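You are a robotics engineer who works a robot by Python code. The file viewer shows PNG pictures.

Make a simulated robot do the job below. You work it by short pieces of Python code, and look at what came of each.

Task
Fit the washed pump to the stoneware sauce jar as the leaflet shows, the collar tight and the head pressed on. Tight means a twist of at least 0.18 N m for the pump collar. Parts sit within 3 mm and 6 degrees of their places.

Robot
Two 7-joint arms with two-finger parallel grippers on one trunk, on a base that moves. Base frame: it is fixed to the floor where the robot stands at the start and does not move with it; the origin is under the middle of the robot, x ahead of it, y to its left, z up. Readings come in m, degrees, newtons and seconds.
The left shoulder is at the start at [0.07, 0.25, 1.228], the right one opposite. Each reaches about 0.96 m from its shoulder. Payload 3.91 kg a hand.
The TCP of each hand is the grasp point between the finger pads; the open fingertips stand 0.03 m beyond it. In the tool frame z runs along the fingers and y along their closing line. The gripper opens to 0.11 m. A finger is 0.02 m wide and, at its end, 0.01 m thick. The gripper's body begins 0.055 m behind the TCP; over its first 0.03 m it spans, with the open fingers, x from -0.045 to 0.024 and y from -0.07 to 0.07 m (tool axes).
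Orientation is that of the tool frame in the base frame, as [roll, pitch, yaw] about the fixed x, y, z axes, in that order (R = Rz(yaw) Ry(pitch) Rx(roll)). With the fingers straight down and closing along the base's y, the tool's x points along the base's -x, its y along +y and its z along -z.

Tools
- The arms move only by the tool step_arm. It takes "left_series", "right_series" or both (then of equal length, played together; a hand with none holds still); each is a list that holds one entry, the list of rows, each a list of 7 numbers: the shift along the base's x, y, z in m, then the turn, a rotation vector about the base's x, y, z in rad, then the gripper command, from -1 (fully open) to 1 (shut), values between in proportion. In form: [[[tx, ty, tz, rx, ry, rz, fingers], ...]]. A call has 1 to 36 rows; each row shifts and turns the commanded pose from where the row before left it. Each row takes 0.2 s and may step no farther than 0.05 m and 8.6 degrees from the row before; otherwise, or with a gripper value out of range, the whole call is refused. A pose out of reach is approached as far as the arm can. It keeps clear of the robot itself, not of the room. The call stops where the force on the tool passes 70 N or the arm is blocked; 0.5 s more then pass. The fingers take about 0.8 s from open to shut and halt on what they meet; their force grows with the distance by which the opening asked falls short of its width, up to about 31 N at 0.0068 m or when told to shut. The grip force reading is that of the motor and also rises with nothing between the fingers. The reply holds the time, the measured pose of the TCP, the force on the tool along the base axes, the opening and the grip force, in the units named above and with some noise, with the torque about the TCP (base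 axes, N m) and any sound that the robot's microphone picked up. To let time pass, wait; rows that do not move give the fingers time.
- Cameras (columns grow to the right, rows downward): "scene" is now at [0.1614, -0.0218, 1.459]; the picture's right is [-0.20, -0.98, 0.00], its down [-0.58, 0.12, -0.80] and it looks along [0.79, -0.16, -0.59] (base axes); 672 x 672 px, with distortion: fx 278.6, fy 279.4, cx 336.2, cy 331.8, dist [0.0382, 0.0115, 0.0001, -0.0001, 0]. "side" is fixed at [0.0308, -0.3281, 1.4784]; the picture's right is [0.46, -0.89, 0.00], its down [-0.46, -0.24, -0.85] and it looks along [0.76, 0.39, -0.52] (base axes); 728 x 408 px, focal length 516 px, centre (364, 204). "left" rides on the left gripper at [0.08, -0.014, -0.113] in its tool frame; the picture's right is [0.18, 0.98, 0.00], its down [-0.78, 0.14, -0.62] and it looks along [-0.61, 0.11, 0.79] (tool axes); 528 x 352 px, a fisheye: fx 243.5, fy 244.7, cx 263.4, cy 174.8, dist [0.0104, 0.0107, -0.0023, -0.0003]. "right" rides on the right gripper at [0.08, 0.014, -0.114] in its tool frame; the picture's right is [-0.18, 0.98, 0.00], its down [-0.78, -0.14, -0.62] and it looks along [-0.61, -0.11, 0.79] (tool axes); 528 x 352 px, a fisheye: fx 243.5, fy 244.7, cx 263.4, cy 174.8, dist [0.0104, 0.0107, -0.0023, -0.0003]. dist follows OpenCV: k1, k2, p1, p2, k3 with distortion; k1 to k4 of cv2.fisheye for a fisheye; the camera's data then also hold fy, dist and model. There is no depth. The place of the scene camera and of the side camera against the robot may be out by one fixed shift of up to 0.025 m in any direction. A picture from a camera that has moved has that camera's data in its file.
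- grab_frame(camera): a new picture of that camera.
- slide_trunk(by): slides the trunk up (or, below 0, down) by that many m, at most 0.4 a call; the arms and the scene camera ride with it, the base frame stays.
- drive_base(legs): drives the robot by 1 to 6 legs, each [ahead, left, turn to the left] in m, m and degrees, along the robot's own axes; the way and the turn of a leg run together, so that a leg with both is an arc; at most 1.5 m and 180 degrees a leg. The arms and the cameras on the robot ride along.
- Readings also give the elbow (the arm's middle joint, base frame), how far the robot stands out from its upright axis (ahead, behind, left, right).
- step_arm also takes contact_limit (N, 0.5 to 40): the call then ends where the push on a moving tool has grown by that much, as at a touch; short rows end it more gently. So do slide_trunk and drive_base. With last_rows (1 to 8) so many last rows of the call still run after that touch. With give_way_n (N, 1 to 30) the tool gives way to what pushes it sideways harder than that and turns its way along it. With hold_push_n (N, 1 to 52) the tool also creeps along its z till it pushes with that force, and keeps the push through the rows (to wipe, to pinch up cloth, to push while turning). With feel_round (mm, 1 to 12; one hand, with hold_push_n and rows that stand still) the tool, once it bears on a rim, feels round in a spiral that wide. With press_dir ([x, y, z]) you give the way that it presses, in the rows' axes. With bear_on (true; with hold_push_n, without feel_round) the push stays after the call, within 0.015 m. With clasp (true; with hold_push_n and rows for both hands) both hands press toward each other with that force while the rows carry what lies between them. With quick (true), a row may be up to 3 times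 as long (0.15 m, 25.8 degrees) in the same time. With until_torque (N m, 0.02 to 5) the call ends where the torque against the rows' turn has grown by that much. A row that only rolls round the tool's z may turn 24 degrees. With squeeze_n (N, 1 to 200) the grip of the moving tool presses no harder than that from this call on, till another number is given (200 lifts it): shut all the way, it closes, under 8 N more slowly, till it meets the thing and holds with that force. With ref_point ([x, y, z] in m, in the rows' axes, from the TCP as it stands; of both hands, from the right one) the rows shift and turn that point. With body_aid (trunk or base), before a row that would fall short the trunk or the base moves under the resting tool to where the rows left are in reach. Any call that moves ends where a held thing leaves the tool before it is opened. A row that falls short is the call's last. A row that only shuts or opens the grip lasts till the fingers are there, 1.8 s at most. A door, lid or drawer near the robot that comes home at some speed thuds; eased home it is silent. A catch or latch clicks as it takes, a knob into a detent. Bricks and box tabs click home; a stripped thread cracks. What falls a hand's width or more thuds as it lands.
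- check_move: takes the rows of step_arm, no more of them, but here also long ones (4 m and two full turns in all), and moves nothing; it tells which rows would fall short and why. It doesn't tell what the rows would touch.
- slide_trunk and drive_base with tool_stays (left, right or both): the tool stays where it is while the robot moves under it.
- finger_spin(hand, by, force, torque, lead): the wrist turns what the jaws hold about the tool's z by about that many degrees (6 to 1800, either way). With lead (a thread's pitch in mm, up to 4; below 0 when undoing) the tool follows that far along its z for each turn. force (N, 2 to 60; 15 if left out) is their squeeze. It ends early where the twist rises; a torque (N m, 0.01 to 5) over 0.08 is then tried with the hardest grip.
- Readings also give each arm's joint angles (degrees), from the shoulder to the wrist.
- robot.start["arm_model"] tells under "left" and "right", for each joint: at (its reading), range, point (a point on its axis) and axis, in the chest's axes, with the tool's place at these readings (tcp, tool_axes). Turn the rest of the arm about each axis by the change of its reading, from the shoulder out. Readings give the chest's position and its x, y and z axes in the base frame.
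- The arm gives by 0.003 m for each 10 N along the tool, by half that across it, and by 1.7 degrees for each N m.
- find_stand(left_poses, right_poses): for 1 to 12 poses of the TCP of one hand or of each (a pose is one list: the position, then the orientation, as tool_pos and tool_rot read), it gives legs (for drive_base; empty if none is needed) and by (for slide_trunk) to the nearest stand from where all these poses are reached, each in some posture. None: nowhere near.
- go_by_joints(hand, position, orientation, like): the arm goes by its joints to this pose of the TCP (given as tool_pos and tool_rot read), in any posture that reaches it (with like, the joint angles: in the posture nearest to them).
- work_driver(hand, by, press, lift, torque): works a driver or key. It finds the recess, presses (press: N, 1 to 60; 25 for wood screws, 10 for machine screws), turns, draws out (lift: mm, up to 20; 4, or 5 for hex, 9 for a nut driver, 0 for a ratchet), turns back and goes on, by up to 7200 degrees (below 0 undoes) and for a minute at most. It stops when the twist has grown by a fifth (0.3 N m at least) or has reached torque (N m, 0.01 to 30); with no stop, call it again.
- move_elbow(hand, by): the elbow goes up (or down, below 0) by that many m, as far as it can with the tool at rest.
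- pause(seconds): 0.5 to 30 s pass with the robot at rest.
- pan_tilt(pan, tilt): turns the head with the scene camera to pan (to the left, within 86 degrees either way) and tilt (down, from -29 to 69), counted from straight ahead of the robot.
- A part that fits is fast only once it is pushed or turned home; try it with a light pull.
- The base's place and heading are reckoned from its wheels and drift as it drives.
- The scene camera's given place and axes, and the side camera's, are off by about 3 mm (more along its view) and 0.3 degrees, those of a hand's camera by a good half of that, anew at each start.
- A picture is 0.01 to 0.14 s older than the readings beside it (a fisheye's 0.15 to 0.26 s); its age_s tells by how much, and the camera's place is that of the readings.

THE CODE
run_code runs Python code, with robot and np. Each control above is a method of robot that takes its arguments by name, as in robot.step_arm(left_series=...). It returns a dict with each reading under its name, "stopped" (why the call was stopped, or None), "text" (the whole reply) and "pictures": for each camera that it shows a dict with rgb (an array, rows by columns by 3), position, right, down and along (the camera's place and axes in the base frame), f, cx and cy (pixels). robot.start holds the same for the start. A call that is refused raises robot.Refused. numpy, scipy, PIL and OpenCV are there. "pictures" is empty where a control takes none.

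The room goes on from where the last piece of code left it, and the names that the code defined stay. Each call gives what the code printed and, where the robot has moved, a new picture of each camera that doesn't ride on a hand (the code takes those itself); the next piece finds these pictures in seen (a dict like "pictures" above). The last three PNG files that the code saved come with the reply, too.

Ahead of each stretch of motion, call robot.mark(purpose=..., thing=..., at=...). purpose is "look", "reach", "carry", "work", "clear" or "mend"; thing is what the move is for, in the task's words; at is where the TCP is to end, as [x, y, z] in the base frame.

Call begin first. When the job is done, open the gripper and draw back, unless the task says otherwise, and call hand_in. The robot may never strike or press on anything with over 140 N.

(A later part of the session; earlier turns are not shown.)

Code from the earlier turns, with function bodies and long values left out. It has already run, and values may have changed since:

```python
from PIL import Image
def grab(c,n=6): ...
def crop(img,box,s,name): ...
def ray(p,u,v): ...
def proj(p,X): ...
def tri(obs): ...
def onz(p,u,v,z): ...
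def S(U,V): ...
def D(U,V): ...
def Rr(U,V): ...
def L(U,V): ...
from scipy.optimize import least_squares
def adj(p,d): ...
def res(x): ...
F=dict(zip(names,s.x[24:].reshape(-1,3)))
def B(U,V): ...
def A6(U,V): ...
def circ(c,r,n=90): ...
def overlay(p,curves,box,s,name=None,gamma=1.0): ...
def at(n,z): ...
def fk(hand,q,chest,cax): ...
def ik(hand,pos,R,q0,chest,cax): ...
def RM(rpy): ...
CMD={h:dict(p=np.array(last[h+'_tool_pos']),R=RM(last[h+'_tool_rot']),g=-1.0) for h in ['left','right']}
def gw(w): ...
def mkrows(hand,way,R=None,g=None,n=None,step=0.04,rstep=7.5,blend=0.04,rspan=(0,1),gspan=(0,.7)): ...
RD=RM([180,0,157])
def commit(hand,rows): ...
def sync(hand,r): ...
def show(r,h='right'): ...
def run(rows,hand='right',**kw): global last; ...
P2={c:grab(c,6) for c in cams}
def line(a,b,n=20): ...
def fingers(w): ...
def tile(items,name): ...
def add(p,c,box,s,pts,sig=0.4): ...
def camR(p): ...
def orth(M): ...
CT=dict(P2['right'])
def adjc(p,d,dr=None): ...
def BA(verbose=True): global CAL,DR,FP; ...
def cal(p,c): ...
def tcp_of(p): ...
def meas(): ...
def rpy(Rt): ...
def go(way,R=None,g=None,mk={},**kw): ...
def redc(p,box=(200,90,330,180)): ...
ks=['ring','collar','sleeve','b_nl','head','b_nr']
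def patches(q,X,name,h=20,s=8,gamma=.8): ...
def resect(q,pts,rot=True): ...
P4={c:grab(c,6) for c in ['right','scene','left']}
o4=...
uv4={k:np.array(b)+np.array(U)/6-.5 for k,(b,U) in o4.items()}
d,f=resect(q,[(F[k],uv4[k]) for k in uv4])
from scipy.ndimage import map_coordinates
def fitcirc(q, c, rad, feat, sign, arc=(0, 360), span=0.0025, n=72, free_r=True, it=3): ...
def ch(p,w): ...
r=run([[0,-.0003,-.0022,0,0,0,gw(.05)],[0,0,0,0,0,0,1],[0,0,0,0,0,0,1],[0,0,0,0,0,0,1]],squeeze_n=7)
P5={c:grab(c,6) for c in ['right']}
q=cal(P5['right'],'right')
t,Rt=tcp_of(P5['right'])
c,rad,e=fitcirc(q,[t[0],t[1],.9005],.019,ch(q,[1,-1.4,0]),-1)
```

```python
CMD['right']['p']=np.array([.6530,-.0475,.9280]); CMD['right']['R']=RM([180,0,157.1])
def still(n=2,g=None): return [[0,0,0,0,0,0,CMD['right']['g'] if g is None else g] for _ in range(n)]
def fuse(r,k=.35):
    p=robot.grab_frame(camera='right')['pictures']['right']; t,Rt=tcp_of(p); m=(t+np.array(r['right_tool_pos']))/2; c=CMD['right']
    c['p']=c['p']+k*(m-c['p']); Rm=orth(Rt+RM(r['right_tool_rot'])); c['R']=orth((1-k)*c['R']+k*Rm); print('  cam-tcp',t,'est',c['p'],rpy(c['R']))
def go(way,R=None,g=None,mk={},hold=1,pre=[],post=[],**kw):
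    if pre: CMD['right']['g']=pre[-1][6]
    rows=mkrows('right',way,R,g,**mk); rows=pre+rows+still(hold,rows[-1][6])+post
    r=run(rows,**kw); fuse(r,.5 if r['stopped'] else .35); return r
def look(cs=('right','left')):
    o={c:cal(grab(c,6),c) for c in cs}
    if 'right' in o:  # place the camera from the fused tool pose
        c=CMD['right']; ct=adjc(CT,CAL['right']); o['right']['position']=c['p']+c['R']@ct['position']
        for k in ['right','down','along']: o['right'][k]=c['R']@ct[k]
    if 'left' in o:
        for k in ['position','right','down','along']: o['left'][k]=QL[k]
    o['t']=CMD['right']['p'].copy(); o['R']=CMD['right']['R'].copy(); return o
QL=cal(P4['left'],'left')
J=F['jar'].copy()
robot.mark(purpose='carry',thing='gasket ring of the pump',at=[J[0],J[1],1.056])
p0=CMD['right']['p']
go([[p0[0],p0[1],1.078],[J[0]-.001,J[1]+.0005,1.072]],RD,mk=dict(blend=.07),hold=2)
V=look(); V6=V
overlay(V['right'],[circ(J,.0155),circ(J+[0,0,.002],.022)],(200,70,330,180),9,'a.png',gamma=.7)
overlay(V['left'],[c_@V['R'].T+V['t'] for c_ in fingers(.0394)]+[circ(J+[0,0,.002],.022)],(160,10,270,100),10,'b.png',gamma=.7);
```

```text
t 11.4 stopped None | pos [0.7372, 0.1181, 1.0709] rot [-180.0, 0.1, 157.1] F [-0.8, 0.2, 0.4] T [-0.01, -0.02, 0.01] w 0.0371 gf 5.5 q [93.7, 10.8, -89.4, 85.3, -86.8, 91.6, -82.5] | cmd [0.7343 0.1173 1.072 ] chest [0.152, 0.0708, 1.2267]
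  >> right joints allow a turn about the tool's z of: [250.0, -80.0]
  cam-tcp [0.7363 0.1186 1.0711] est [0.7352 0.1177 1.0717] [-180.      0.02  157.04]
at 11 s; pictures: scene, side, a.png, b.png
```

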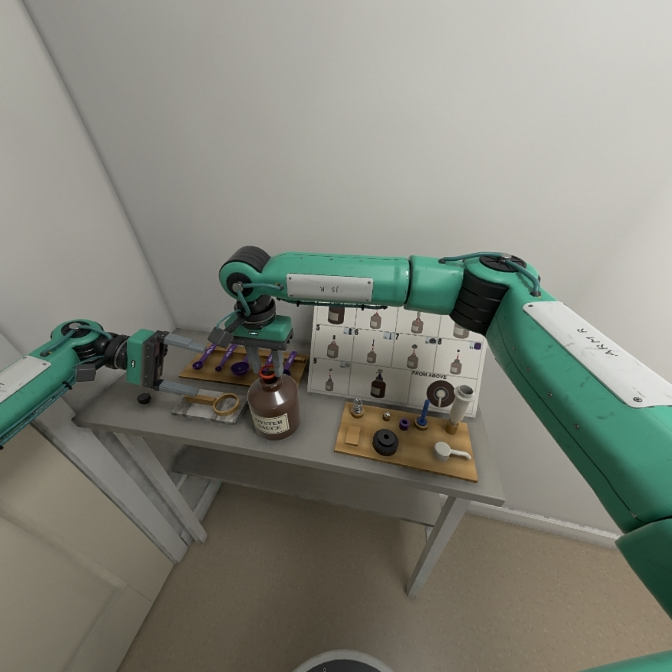

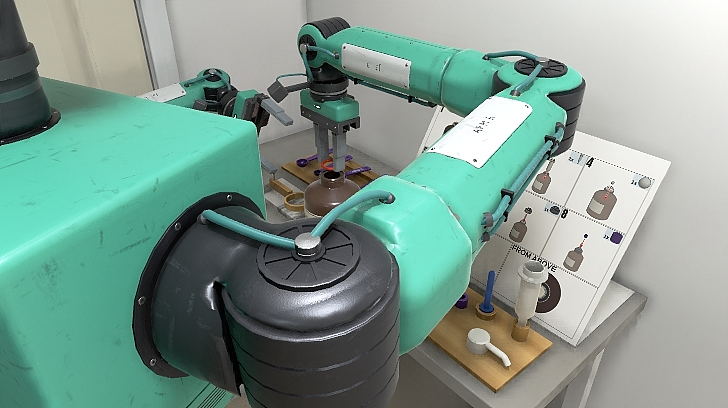

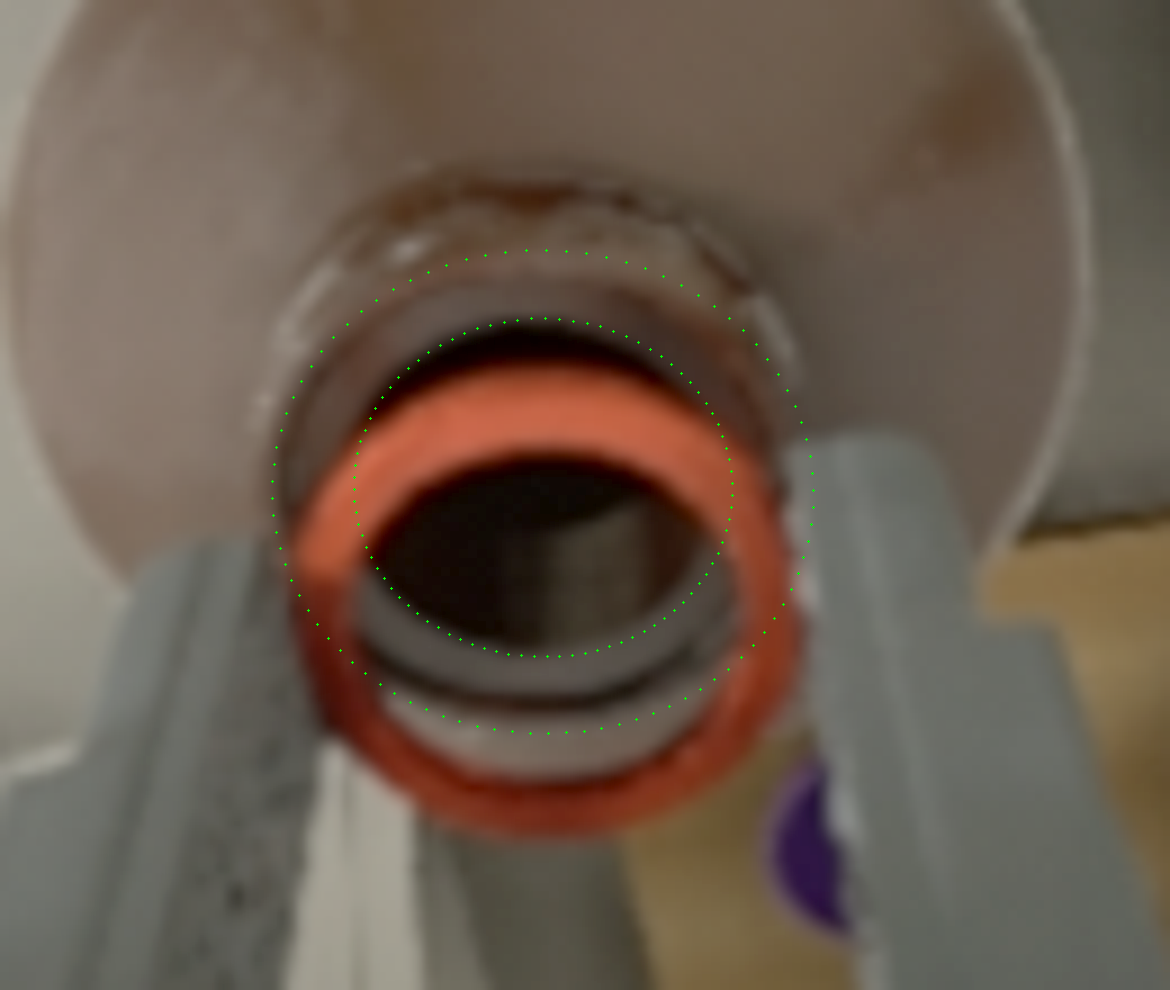

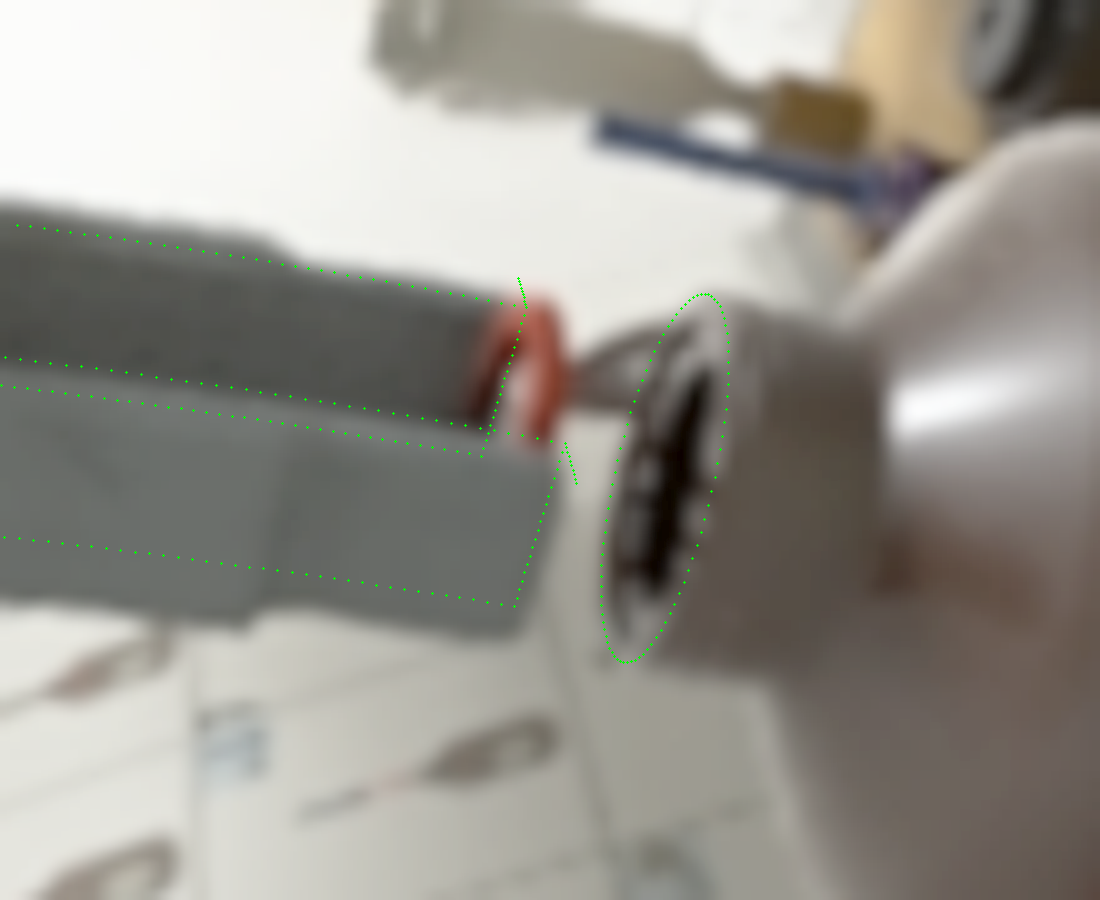

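```python
q=V['right']; gray=lambda p: ch(p,[.33,.34,.33])
cj=fitcirc(q,J,.015,gray(q),1,arc=[(125,195),(-60,60)],span=.0018); print('bore',cj)
cr=fitcirc(q,V['t']+V['R']@[-.001,0,.028],.0192,ch(q,[1,-1.3,0]),-1,arc=[(100,215),(-70,30)],span=.002); print('ring',cr,V['R'].T@(cr[0]-V['t']))
sd=cal(grab('side'),'side')
a=overlay(V['left'],[circ(cr[0],.019,50),circ(cj[0],cj[1],50)],(190,25,250,90),12,gamma=.7)
b=overlay(sd,[circ(cr[0],.019,50),circ(cj[0],cj[1],50)],(312,150,351,189),20,gamma=.7)
Image.fromarray(np.hstack([a,b])).save('b.png')
overlay(q,[circ(cr[0],cr[1]),circ(cj[0],cj[1]),circ(cj[0],.0203)],(215,90,305,170),11,'a.png',gamma=.6);
```

```text
bore (array([0.7347, 0.116 , 1.0227]), np.float64(0.01524), 8e-05)
ring (array([0.7354, 0.1173, 1.0437]), np.float64(0.01978), 0.00014) [-0.0003 -0.0003  0.028 ]
at 11 s; pictures: b.png, a.png
```

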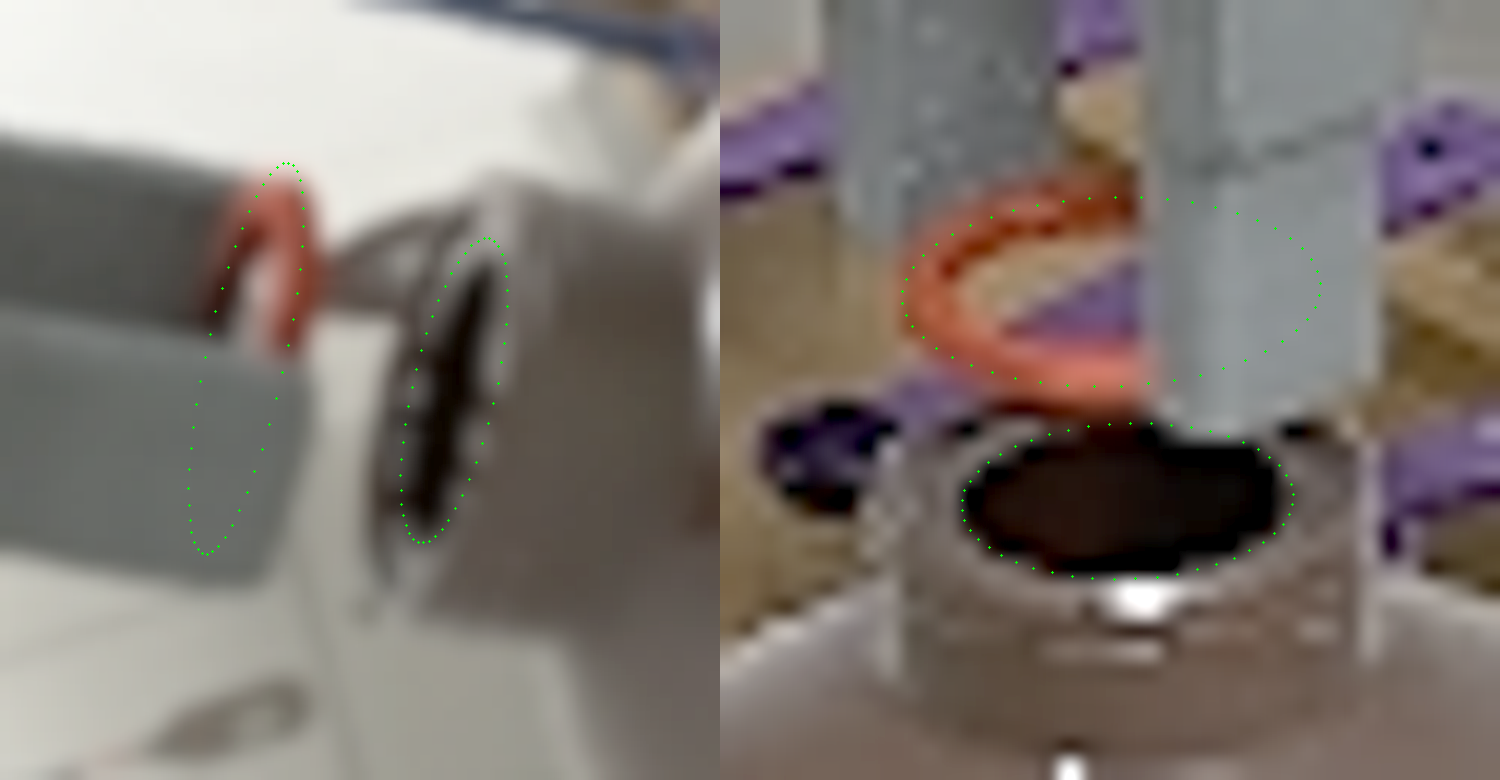

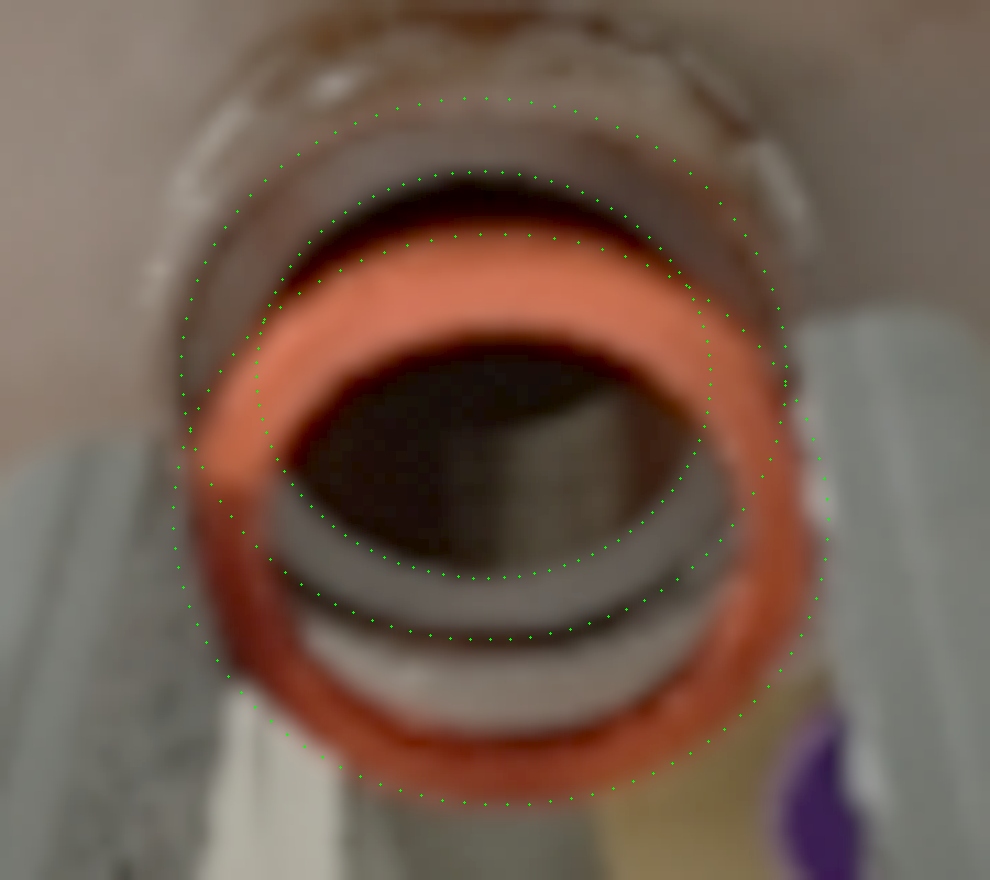

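```python
J=cj[0].copy()
p0=CMD['right']['p']
go([[p0[0]-.0008,p0[1]-.0012,1.0575]],RD,mk=dict(step=.008),hold=2)
V=look(); q=V['right']
cr=V['t']+V['R']@[-.0003,-.0003,.028]
sd=cal(grab('side'),'side')
a=overlay(V['left'],[circ(cr,.019,50),circ(J,.0152,50)],(190,25,250,90),12,gamma=.7)
b=overlay(sd,[circ(cr,.019,50),circ(J,.0152,50)],(312,150,351,189),20,gamma=.7)
Image.fromarray(np.hstack([a,b])).save('b.png')
overlay(q,[circ(J+[0,0,.002],.022),circ(J,.0152)],(215,90,305,170),11,'a.png',gamma=.6);
```

```text
t 12.3 stopped None | pos [0.734, 0.1167, 1.0591] rot [-179.9, 0.1, 156.6] F [-0.1, -0.5, 0.3] T [-0.03, 0.01, 0.0] w 0.0371 gf 5.9 q [92.6, 11.0, -90.1, 86.0, -87.8, 90.6, -81.6] | cmd [0.7344 0.1165 1.0575] chest [0.152, 0.071, 1.2267]
  >> right joints allow a turn about the tool's z of: [250.0, -90.0]
  cam-tcp [0.7325 0.1178 1.0581] est [0.734  0.1167 1.0579] [-179.94    0.03  156.87]
at 12 s; pictures: scene, side, b.png, a.png
```

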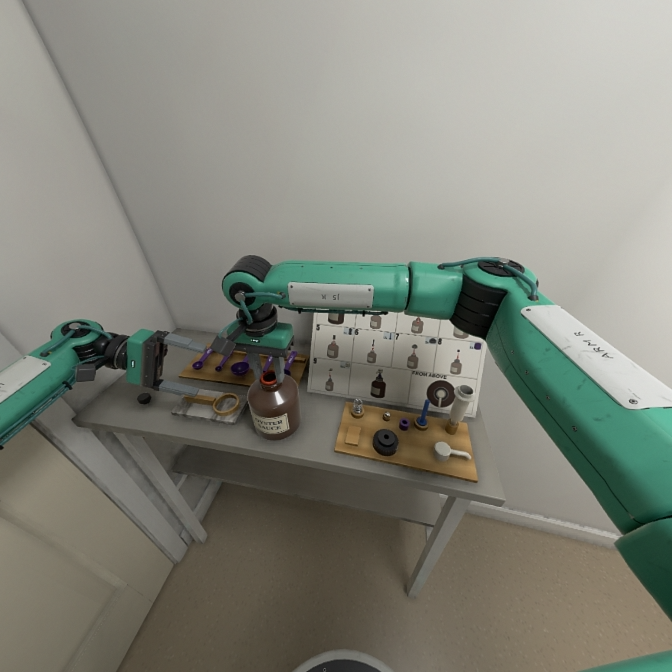

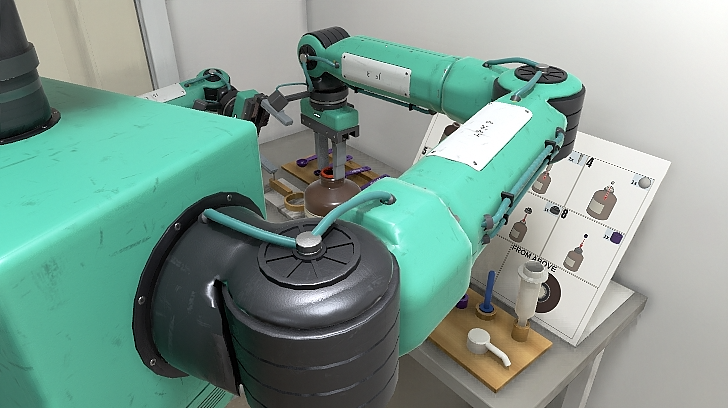

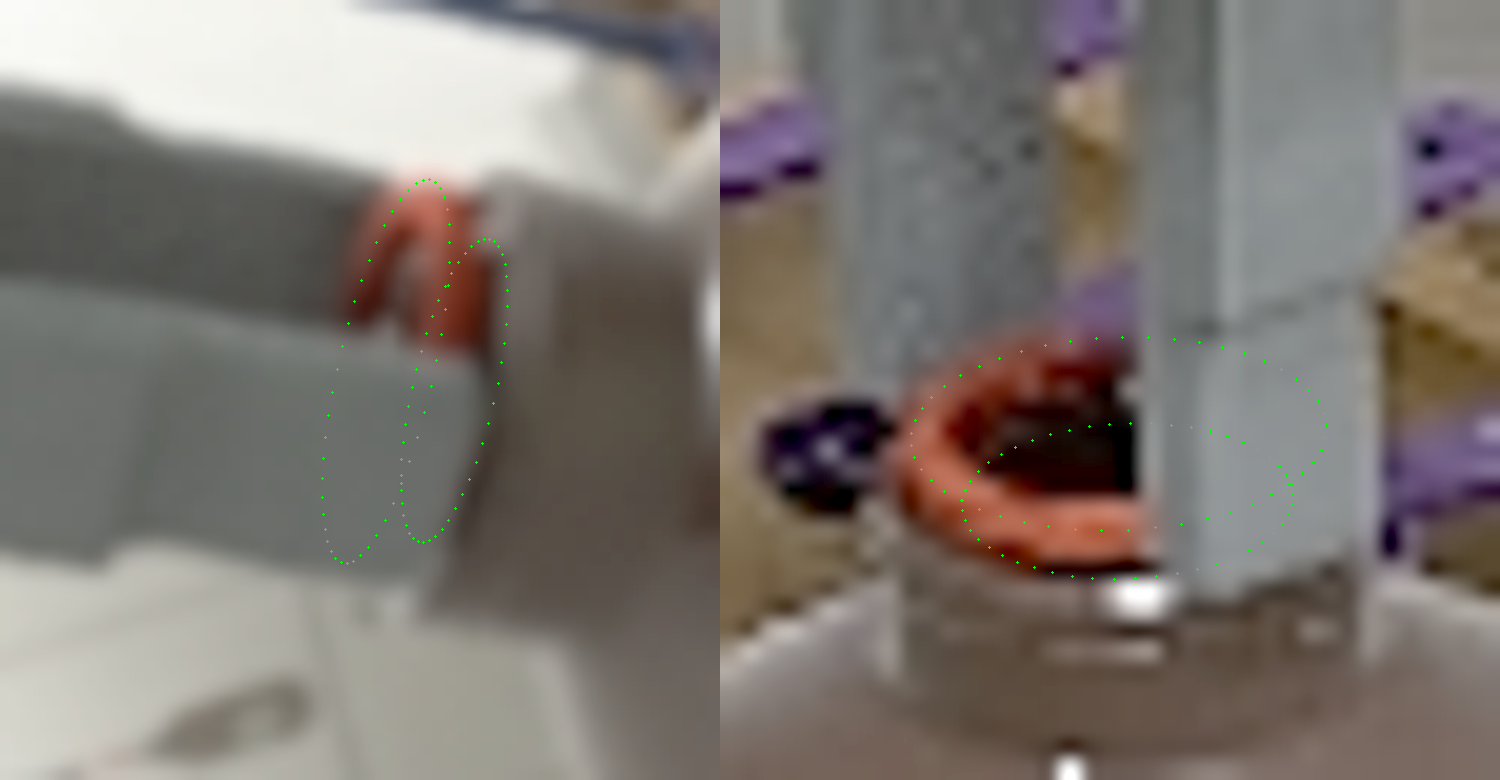

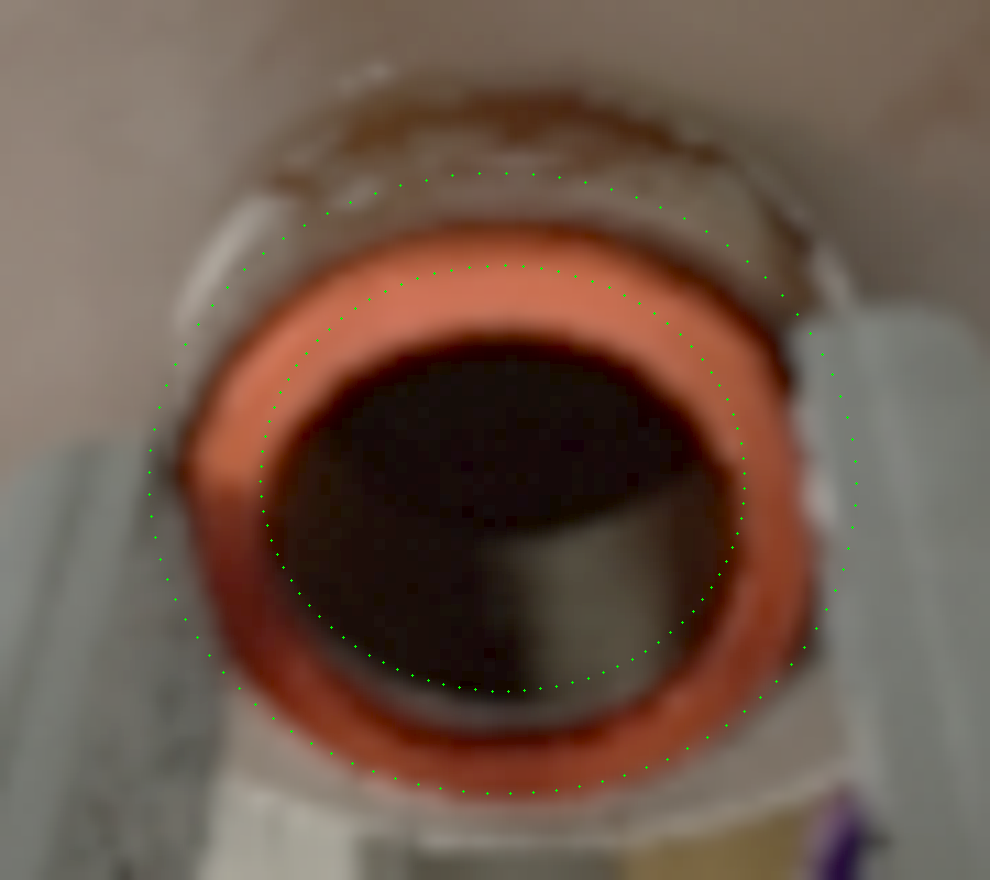

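```python
rows=[[.0005,-.0003,-.0008,0,0,0,1]]*2+[[0,0,-.0007,0,0,0,1]]*5+still(2)
r=run(rows,contact_limit=2.0); fuse(r,.5)
def jarviews(V,cl,cr_,name=('a.png','b.png'),lb=(190,25,250,90),sb=(312,150,351,189),rb=(215,90,305,170),ls=12,ss=20,rs=11):
    sd=cal(grab('side'),'side'); V['side']=sd
    a=overlay(V['left'],cl,lb,ls,gamma=.7); b=overlay(sd,cl,sb,ss,gamma=.7)
    H=max(a.shape[0],b.shape[0]); pad=lambda x: np.pad(x,((0,H-x.shape[0]),(0,0),(0,0)))
    Image.fromarray(np.hstack([pad(a),pad(b)])).save(name[1]); overlay(V['right'],cr_,rb,rs,name[0],gamma=.65)
V=look(); cr=V['t']+V['R']@[-.0003,-.0003,.028]
jarviews(V,[circ([J[0],J[1],cr[2]],.019,50)],[circ(J+[0,0,.002],.022),circ(J,.0152)])
```

```text
t 14.1 stopped stopped in row 7 (right hand): the force on the tool changed by as much as was asked; the commanded pose now lies on the row's line, as far along as the tool got | pos [0.7348, 0.1171, 1.0548] rot [-179.9, 0.0, 156.6] F [0.2, -1.0, -0.8] T [-0.02, 0.04, 0.0] w 0.0371 gf 5.7 q [92.4, 11.0, -90.2, 85.8, -87.9, 90.4, -81.7] | cmd [0.7348 0.1171 1.0548] chest [0.1521, 0.071, 1.2267]
  >> right joints allow a turn about the tool's z of: [250.0, -90.0]
  >> stopped in row 7 (right hand): the force on the tool changed by as much as was asked; the commanded pose now lies on the row's line, as far along as the tool got
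  cam-tcp [0.7344 0.1177 1.0547] est [0.7347 0.1173 1.0548] [-179.89    0.01  156.6 ]
at 14 s; pictures: scene, side, b.png, a.png
```

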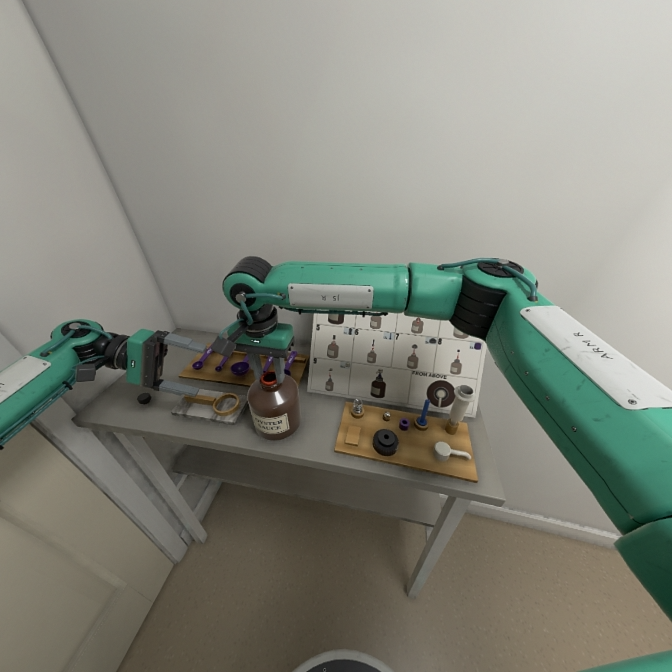

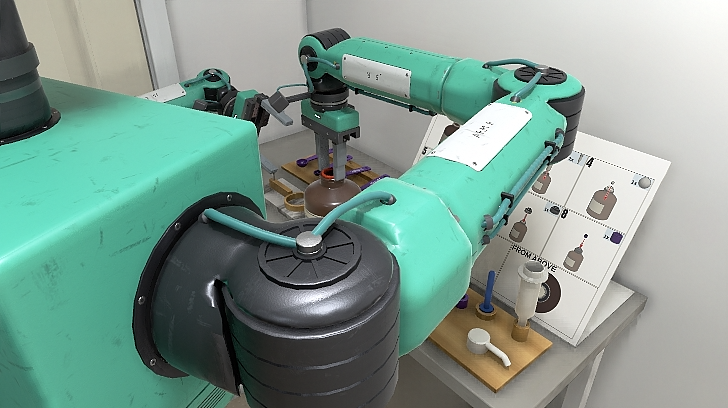

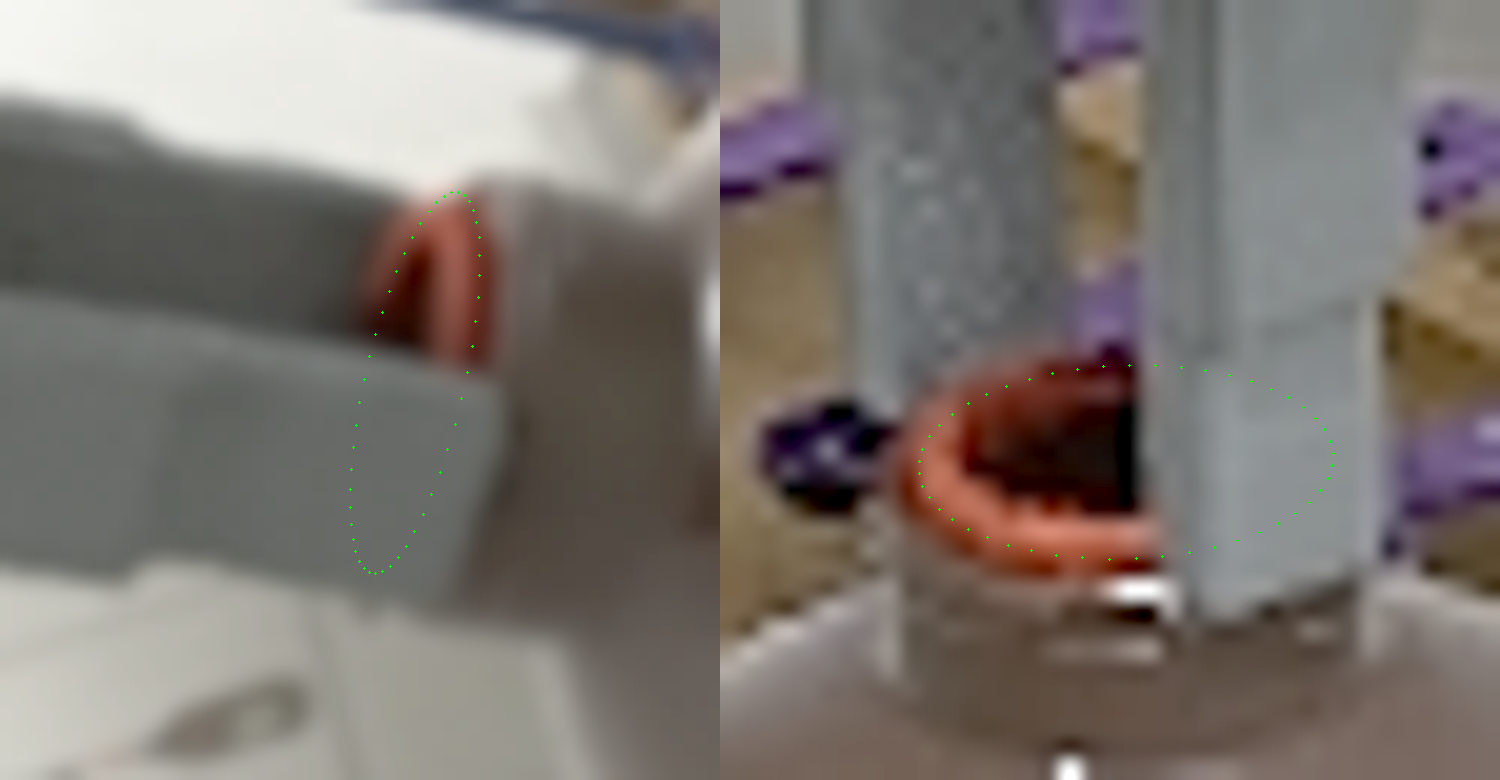

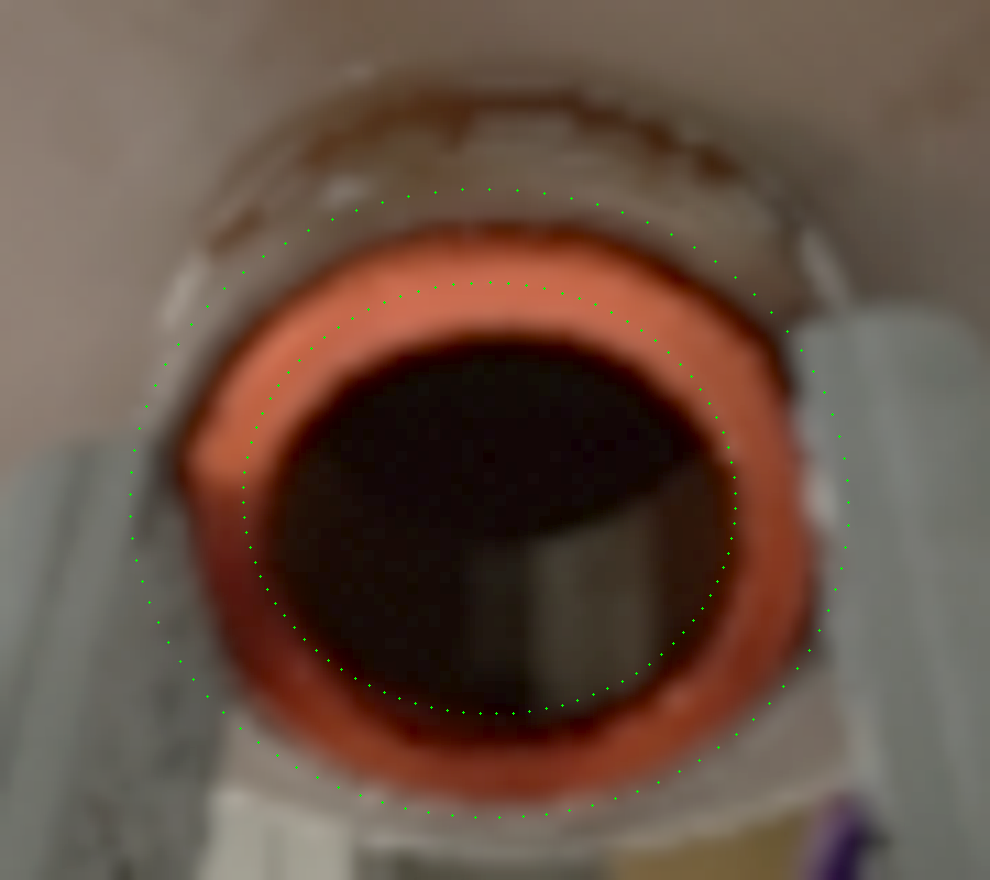

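```python
V8=V
def body(V):
    q=V['right']; f=(ch(q,[1,0,0])+3)/(ch(q,[0,1,0])+3)
    return fitcirc(q,[J[0],J[1],.974],.055,f,-1,arc=[(80,125),(190,232)],span=.004)
def neck(V):
    q=V['right']; return fitcirc(q,[J[0],J[1],.980],.0535,gray(q),1,arc=[(-45,-35)],span=.003,free_r=False,n=10)
for W in (V6,V8):
    b=body(W); print(b,W['t'],'jar in tool',W['R'].T@(b[0]-W['t']))
a=overlay(V6['right'],[circ(body(V6)[0],body(V6)[1])],(190,40,330,180),5,gamma=.7)
b=overlay(V8['right'],[circ(body(V8)[0],body(V8)[1])],(190,40,330,180),5,gamma=.7)
Image.fromarray(np.hstack([a,b])).save('a.png')
```

```text
(array([0.7359, 0.1144, 0.974 ]), np.float64(0.05433), 0.00029) [0.7352 0.1177 1.0717] jar in tool [-0.0019 -0.0027  0.0977]
(array([0.736 , 0.1151, 0.974 ]), np.float64(0.05429), 0.00023) [0.7347 0.1173 1.0548] jar in tool [-0.0021 -0.0013  0.0808]
at 14 s; pictures: a.png
```

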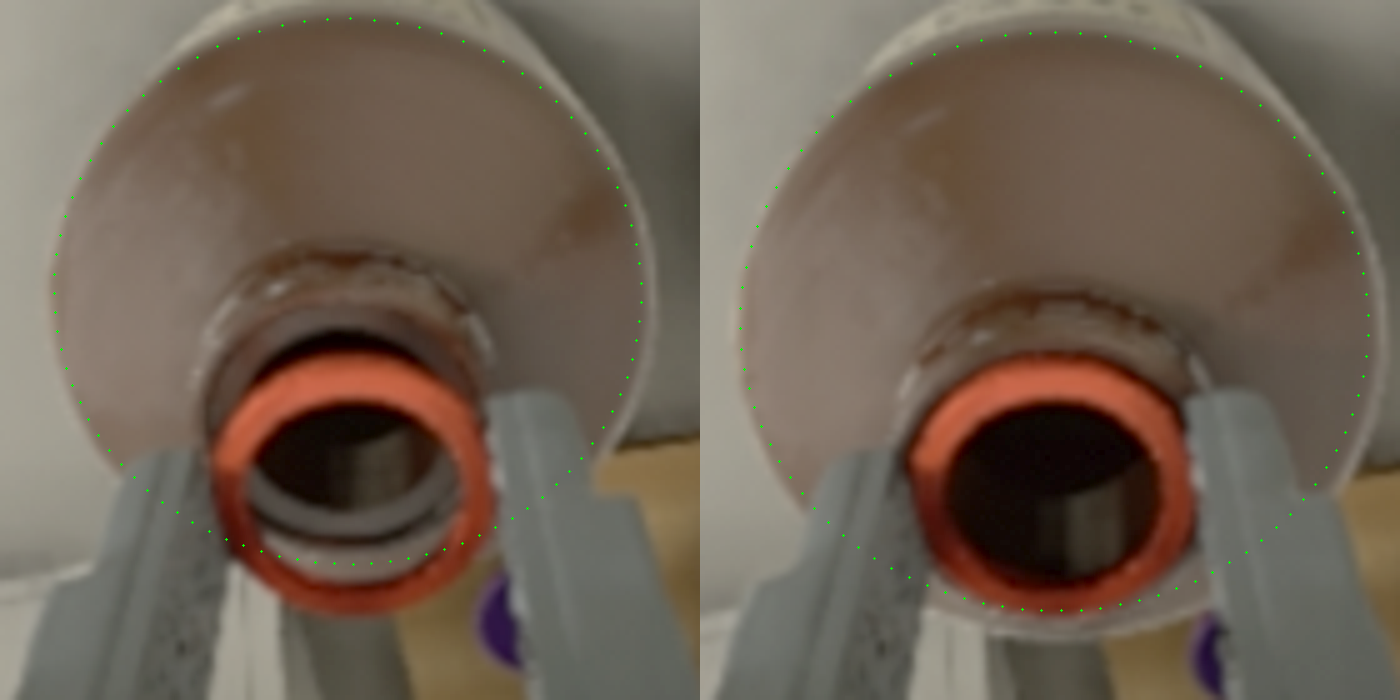

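```python
robot.mark(purpose='clear',thing='gasket ring of the pump',at=list(CMD['right']['p']))
r=run(still(1,gw(.041))+still(3,gw(.048)))
V=look(); V9=V; q=V['right']
cr=fitcirc(q,[J[0],J[1],1.0245],.0192,ch(q,[1,-1.3,0]),-1,span=.002); print(cr,body(V))
jarviews(V,[circ([J[0],J[1],1.0245],.019,50)],[circ(cr[0],cr[1])])
```

```text
t 15.9 stopped None | pos [0.7336, 0.1157, 1.0541] rot [-179.7, -0.1, 156.5] F [0.1, 0.2, 0.2] T [0.01, -0.02, -0.02] w 0.0482 gf 0.1 q [92.4, 11.2, -90.2, 86.1, -87.9, 90.5, -81.6] | cmd [0.7347 0.1173 1.0548] chest [0.1521, 0.0709, 1.2267]
  >> right joints allow a turn about the tool's z of: [250.0, -90.0]
(array([0.7361, 0.1169, 1.0245]), np.float64(0.01998), 0.00013) (array([0.738 , 0.1156, 0.974 ]), np.float64(0.05498), 0.00028)
at 16 s; pictures: scene, side, b.png, a.png
```

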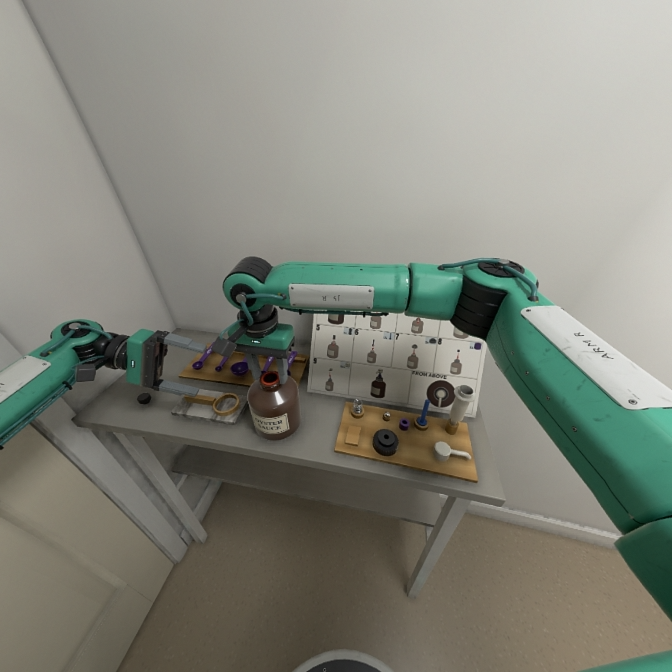

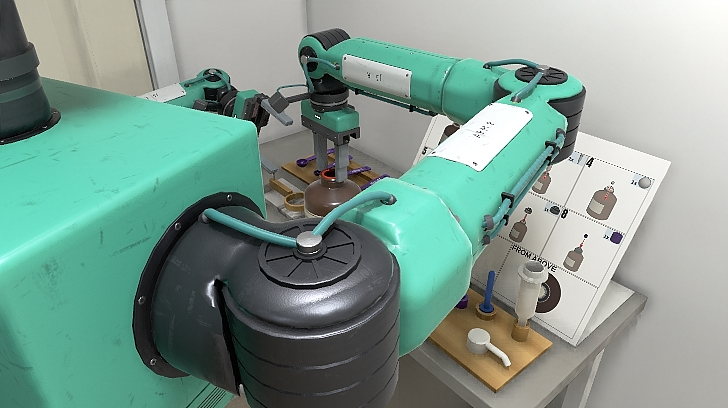

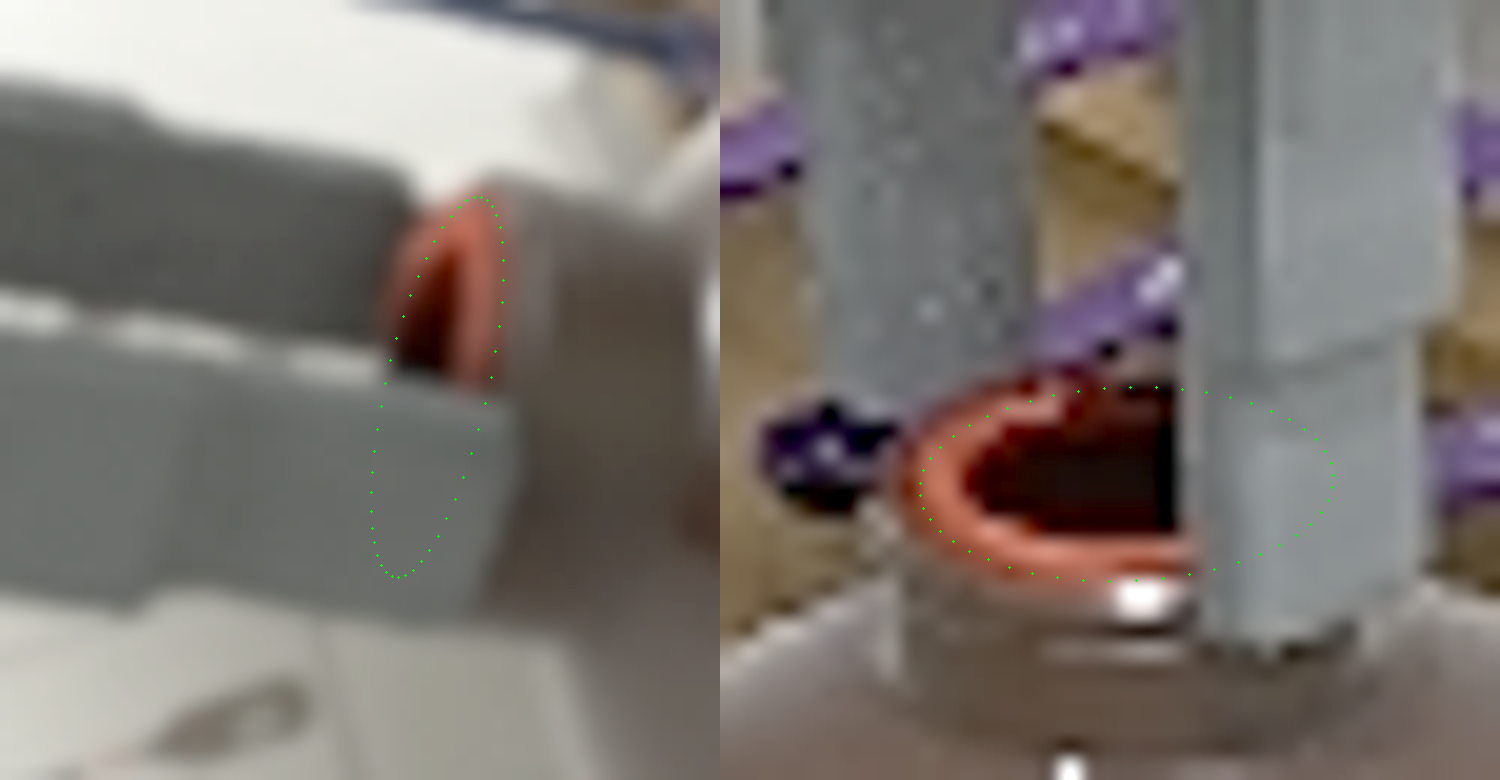

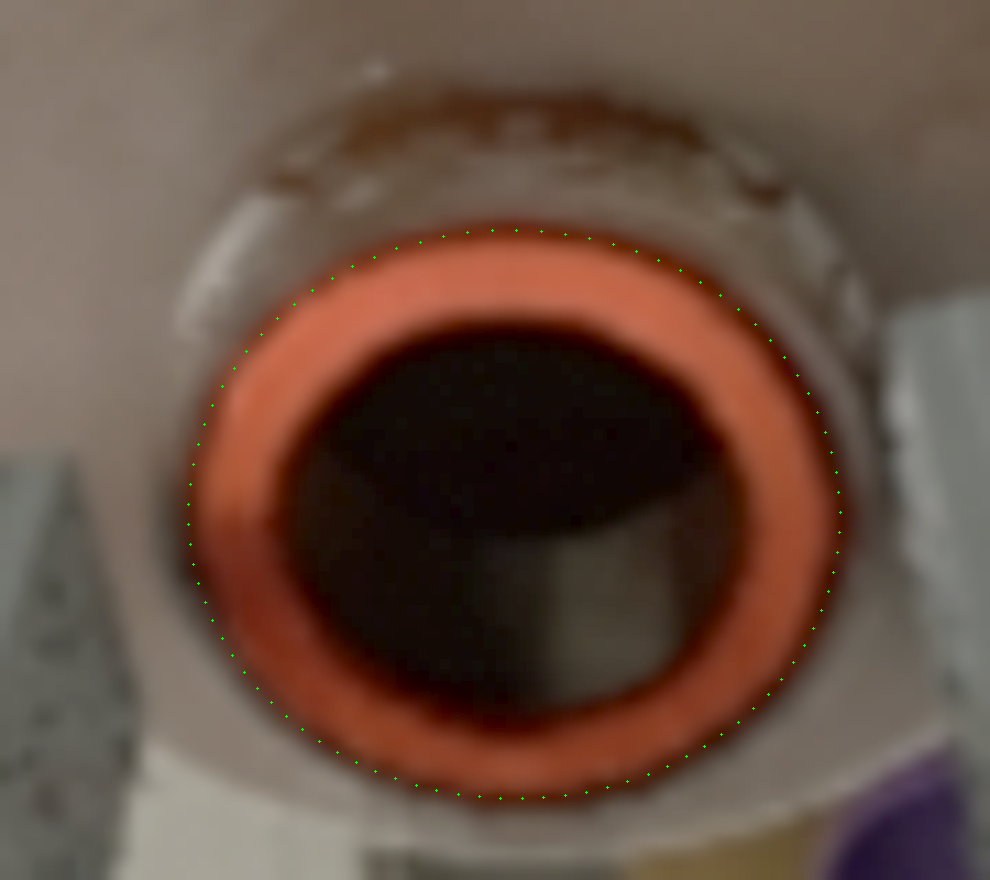

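```python
CMD['right']['p']=np.array([.7338,.1164,1.0542])
Bp=F['barrel']
robot.mark(purpose='reach',thing='pump barrel',at=[Bp[0],Bp[1],1.045])
p0=CMD['right']['p']
go([[p0[0],p0[1],1.095],[Bp[0],Bp[1],1.095],[Bp[0],Bp[1],1.066]],RD,gw(.044),mk=dict(blend=.03),hold=2)
V=look(); V10=V; q=V['right']
overlay(q,[circ(Bp,.014),circ(Bp-[0,0,.011],.02)],(205,40,315,170),8,'a.png',gamma=1)
sd=cal(grab('side'),'side')
a=overlay(V['left'],[],(190,25,250,90),12,gamma=.7); b=overlay(cal(grab('scene'),'scene'),[],(250,360,289,399),20,gamma=.7)
Image.fromarray(np.hstack([a,b])).save('b.png')
crop(q['rgb'],(0,0,528,260),2.5,'c.png')
```

```text
t 19.8 stopped None | pos [0.6271, -0.2712, 1.0648] rot [-179.9, 0.1, 157.1] F [-0.3, 0.0, 0.7] T [0.01, -0.02, -0.02] w 0.045 gf 0.1 q [92.1, 69.5, -87.6, 120.8, -87.4, 93.3, -105.6] | cmd [ 0.6264 -0.271   1.066 ] chest [0.1525, 0.0699, 1.2266]
  >> right joints allow a turn about the tool's z of: [270.0, -60.0]
  cam-tcp [ 0.6281 -0.2698  1.0652] est [ 0.6268 -0.2708  1.0656] [-179.97    0.05  157.06]
at 20 s; pictures: scene, side, a.png, b.png, c.png
```

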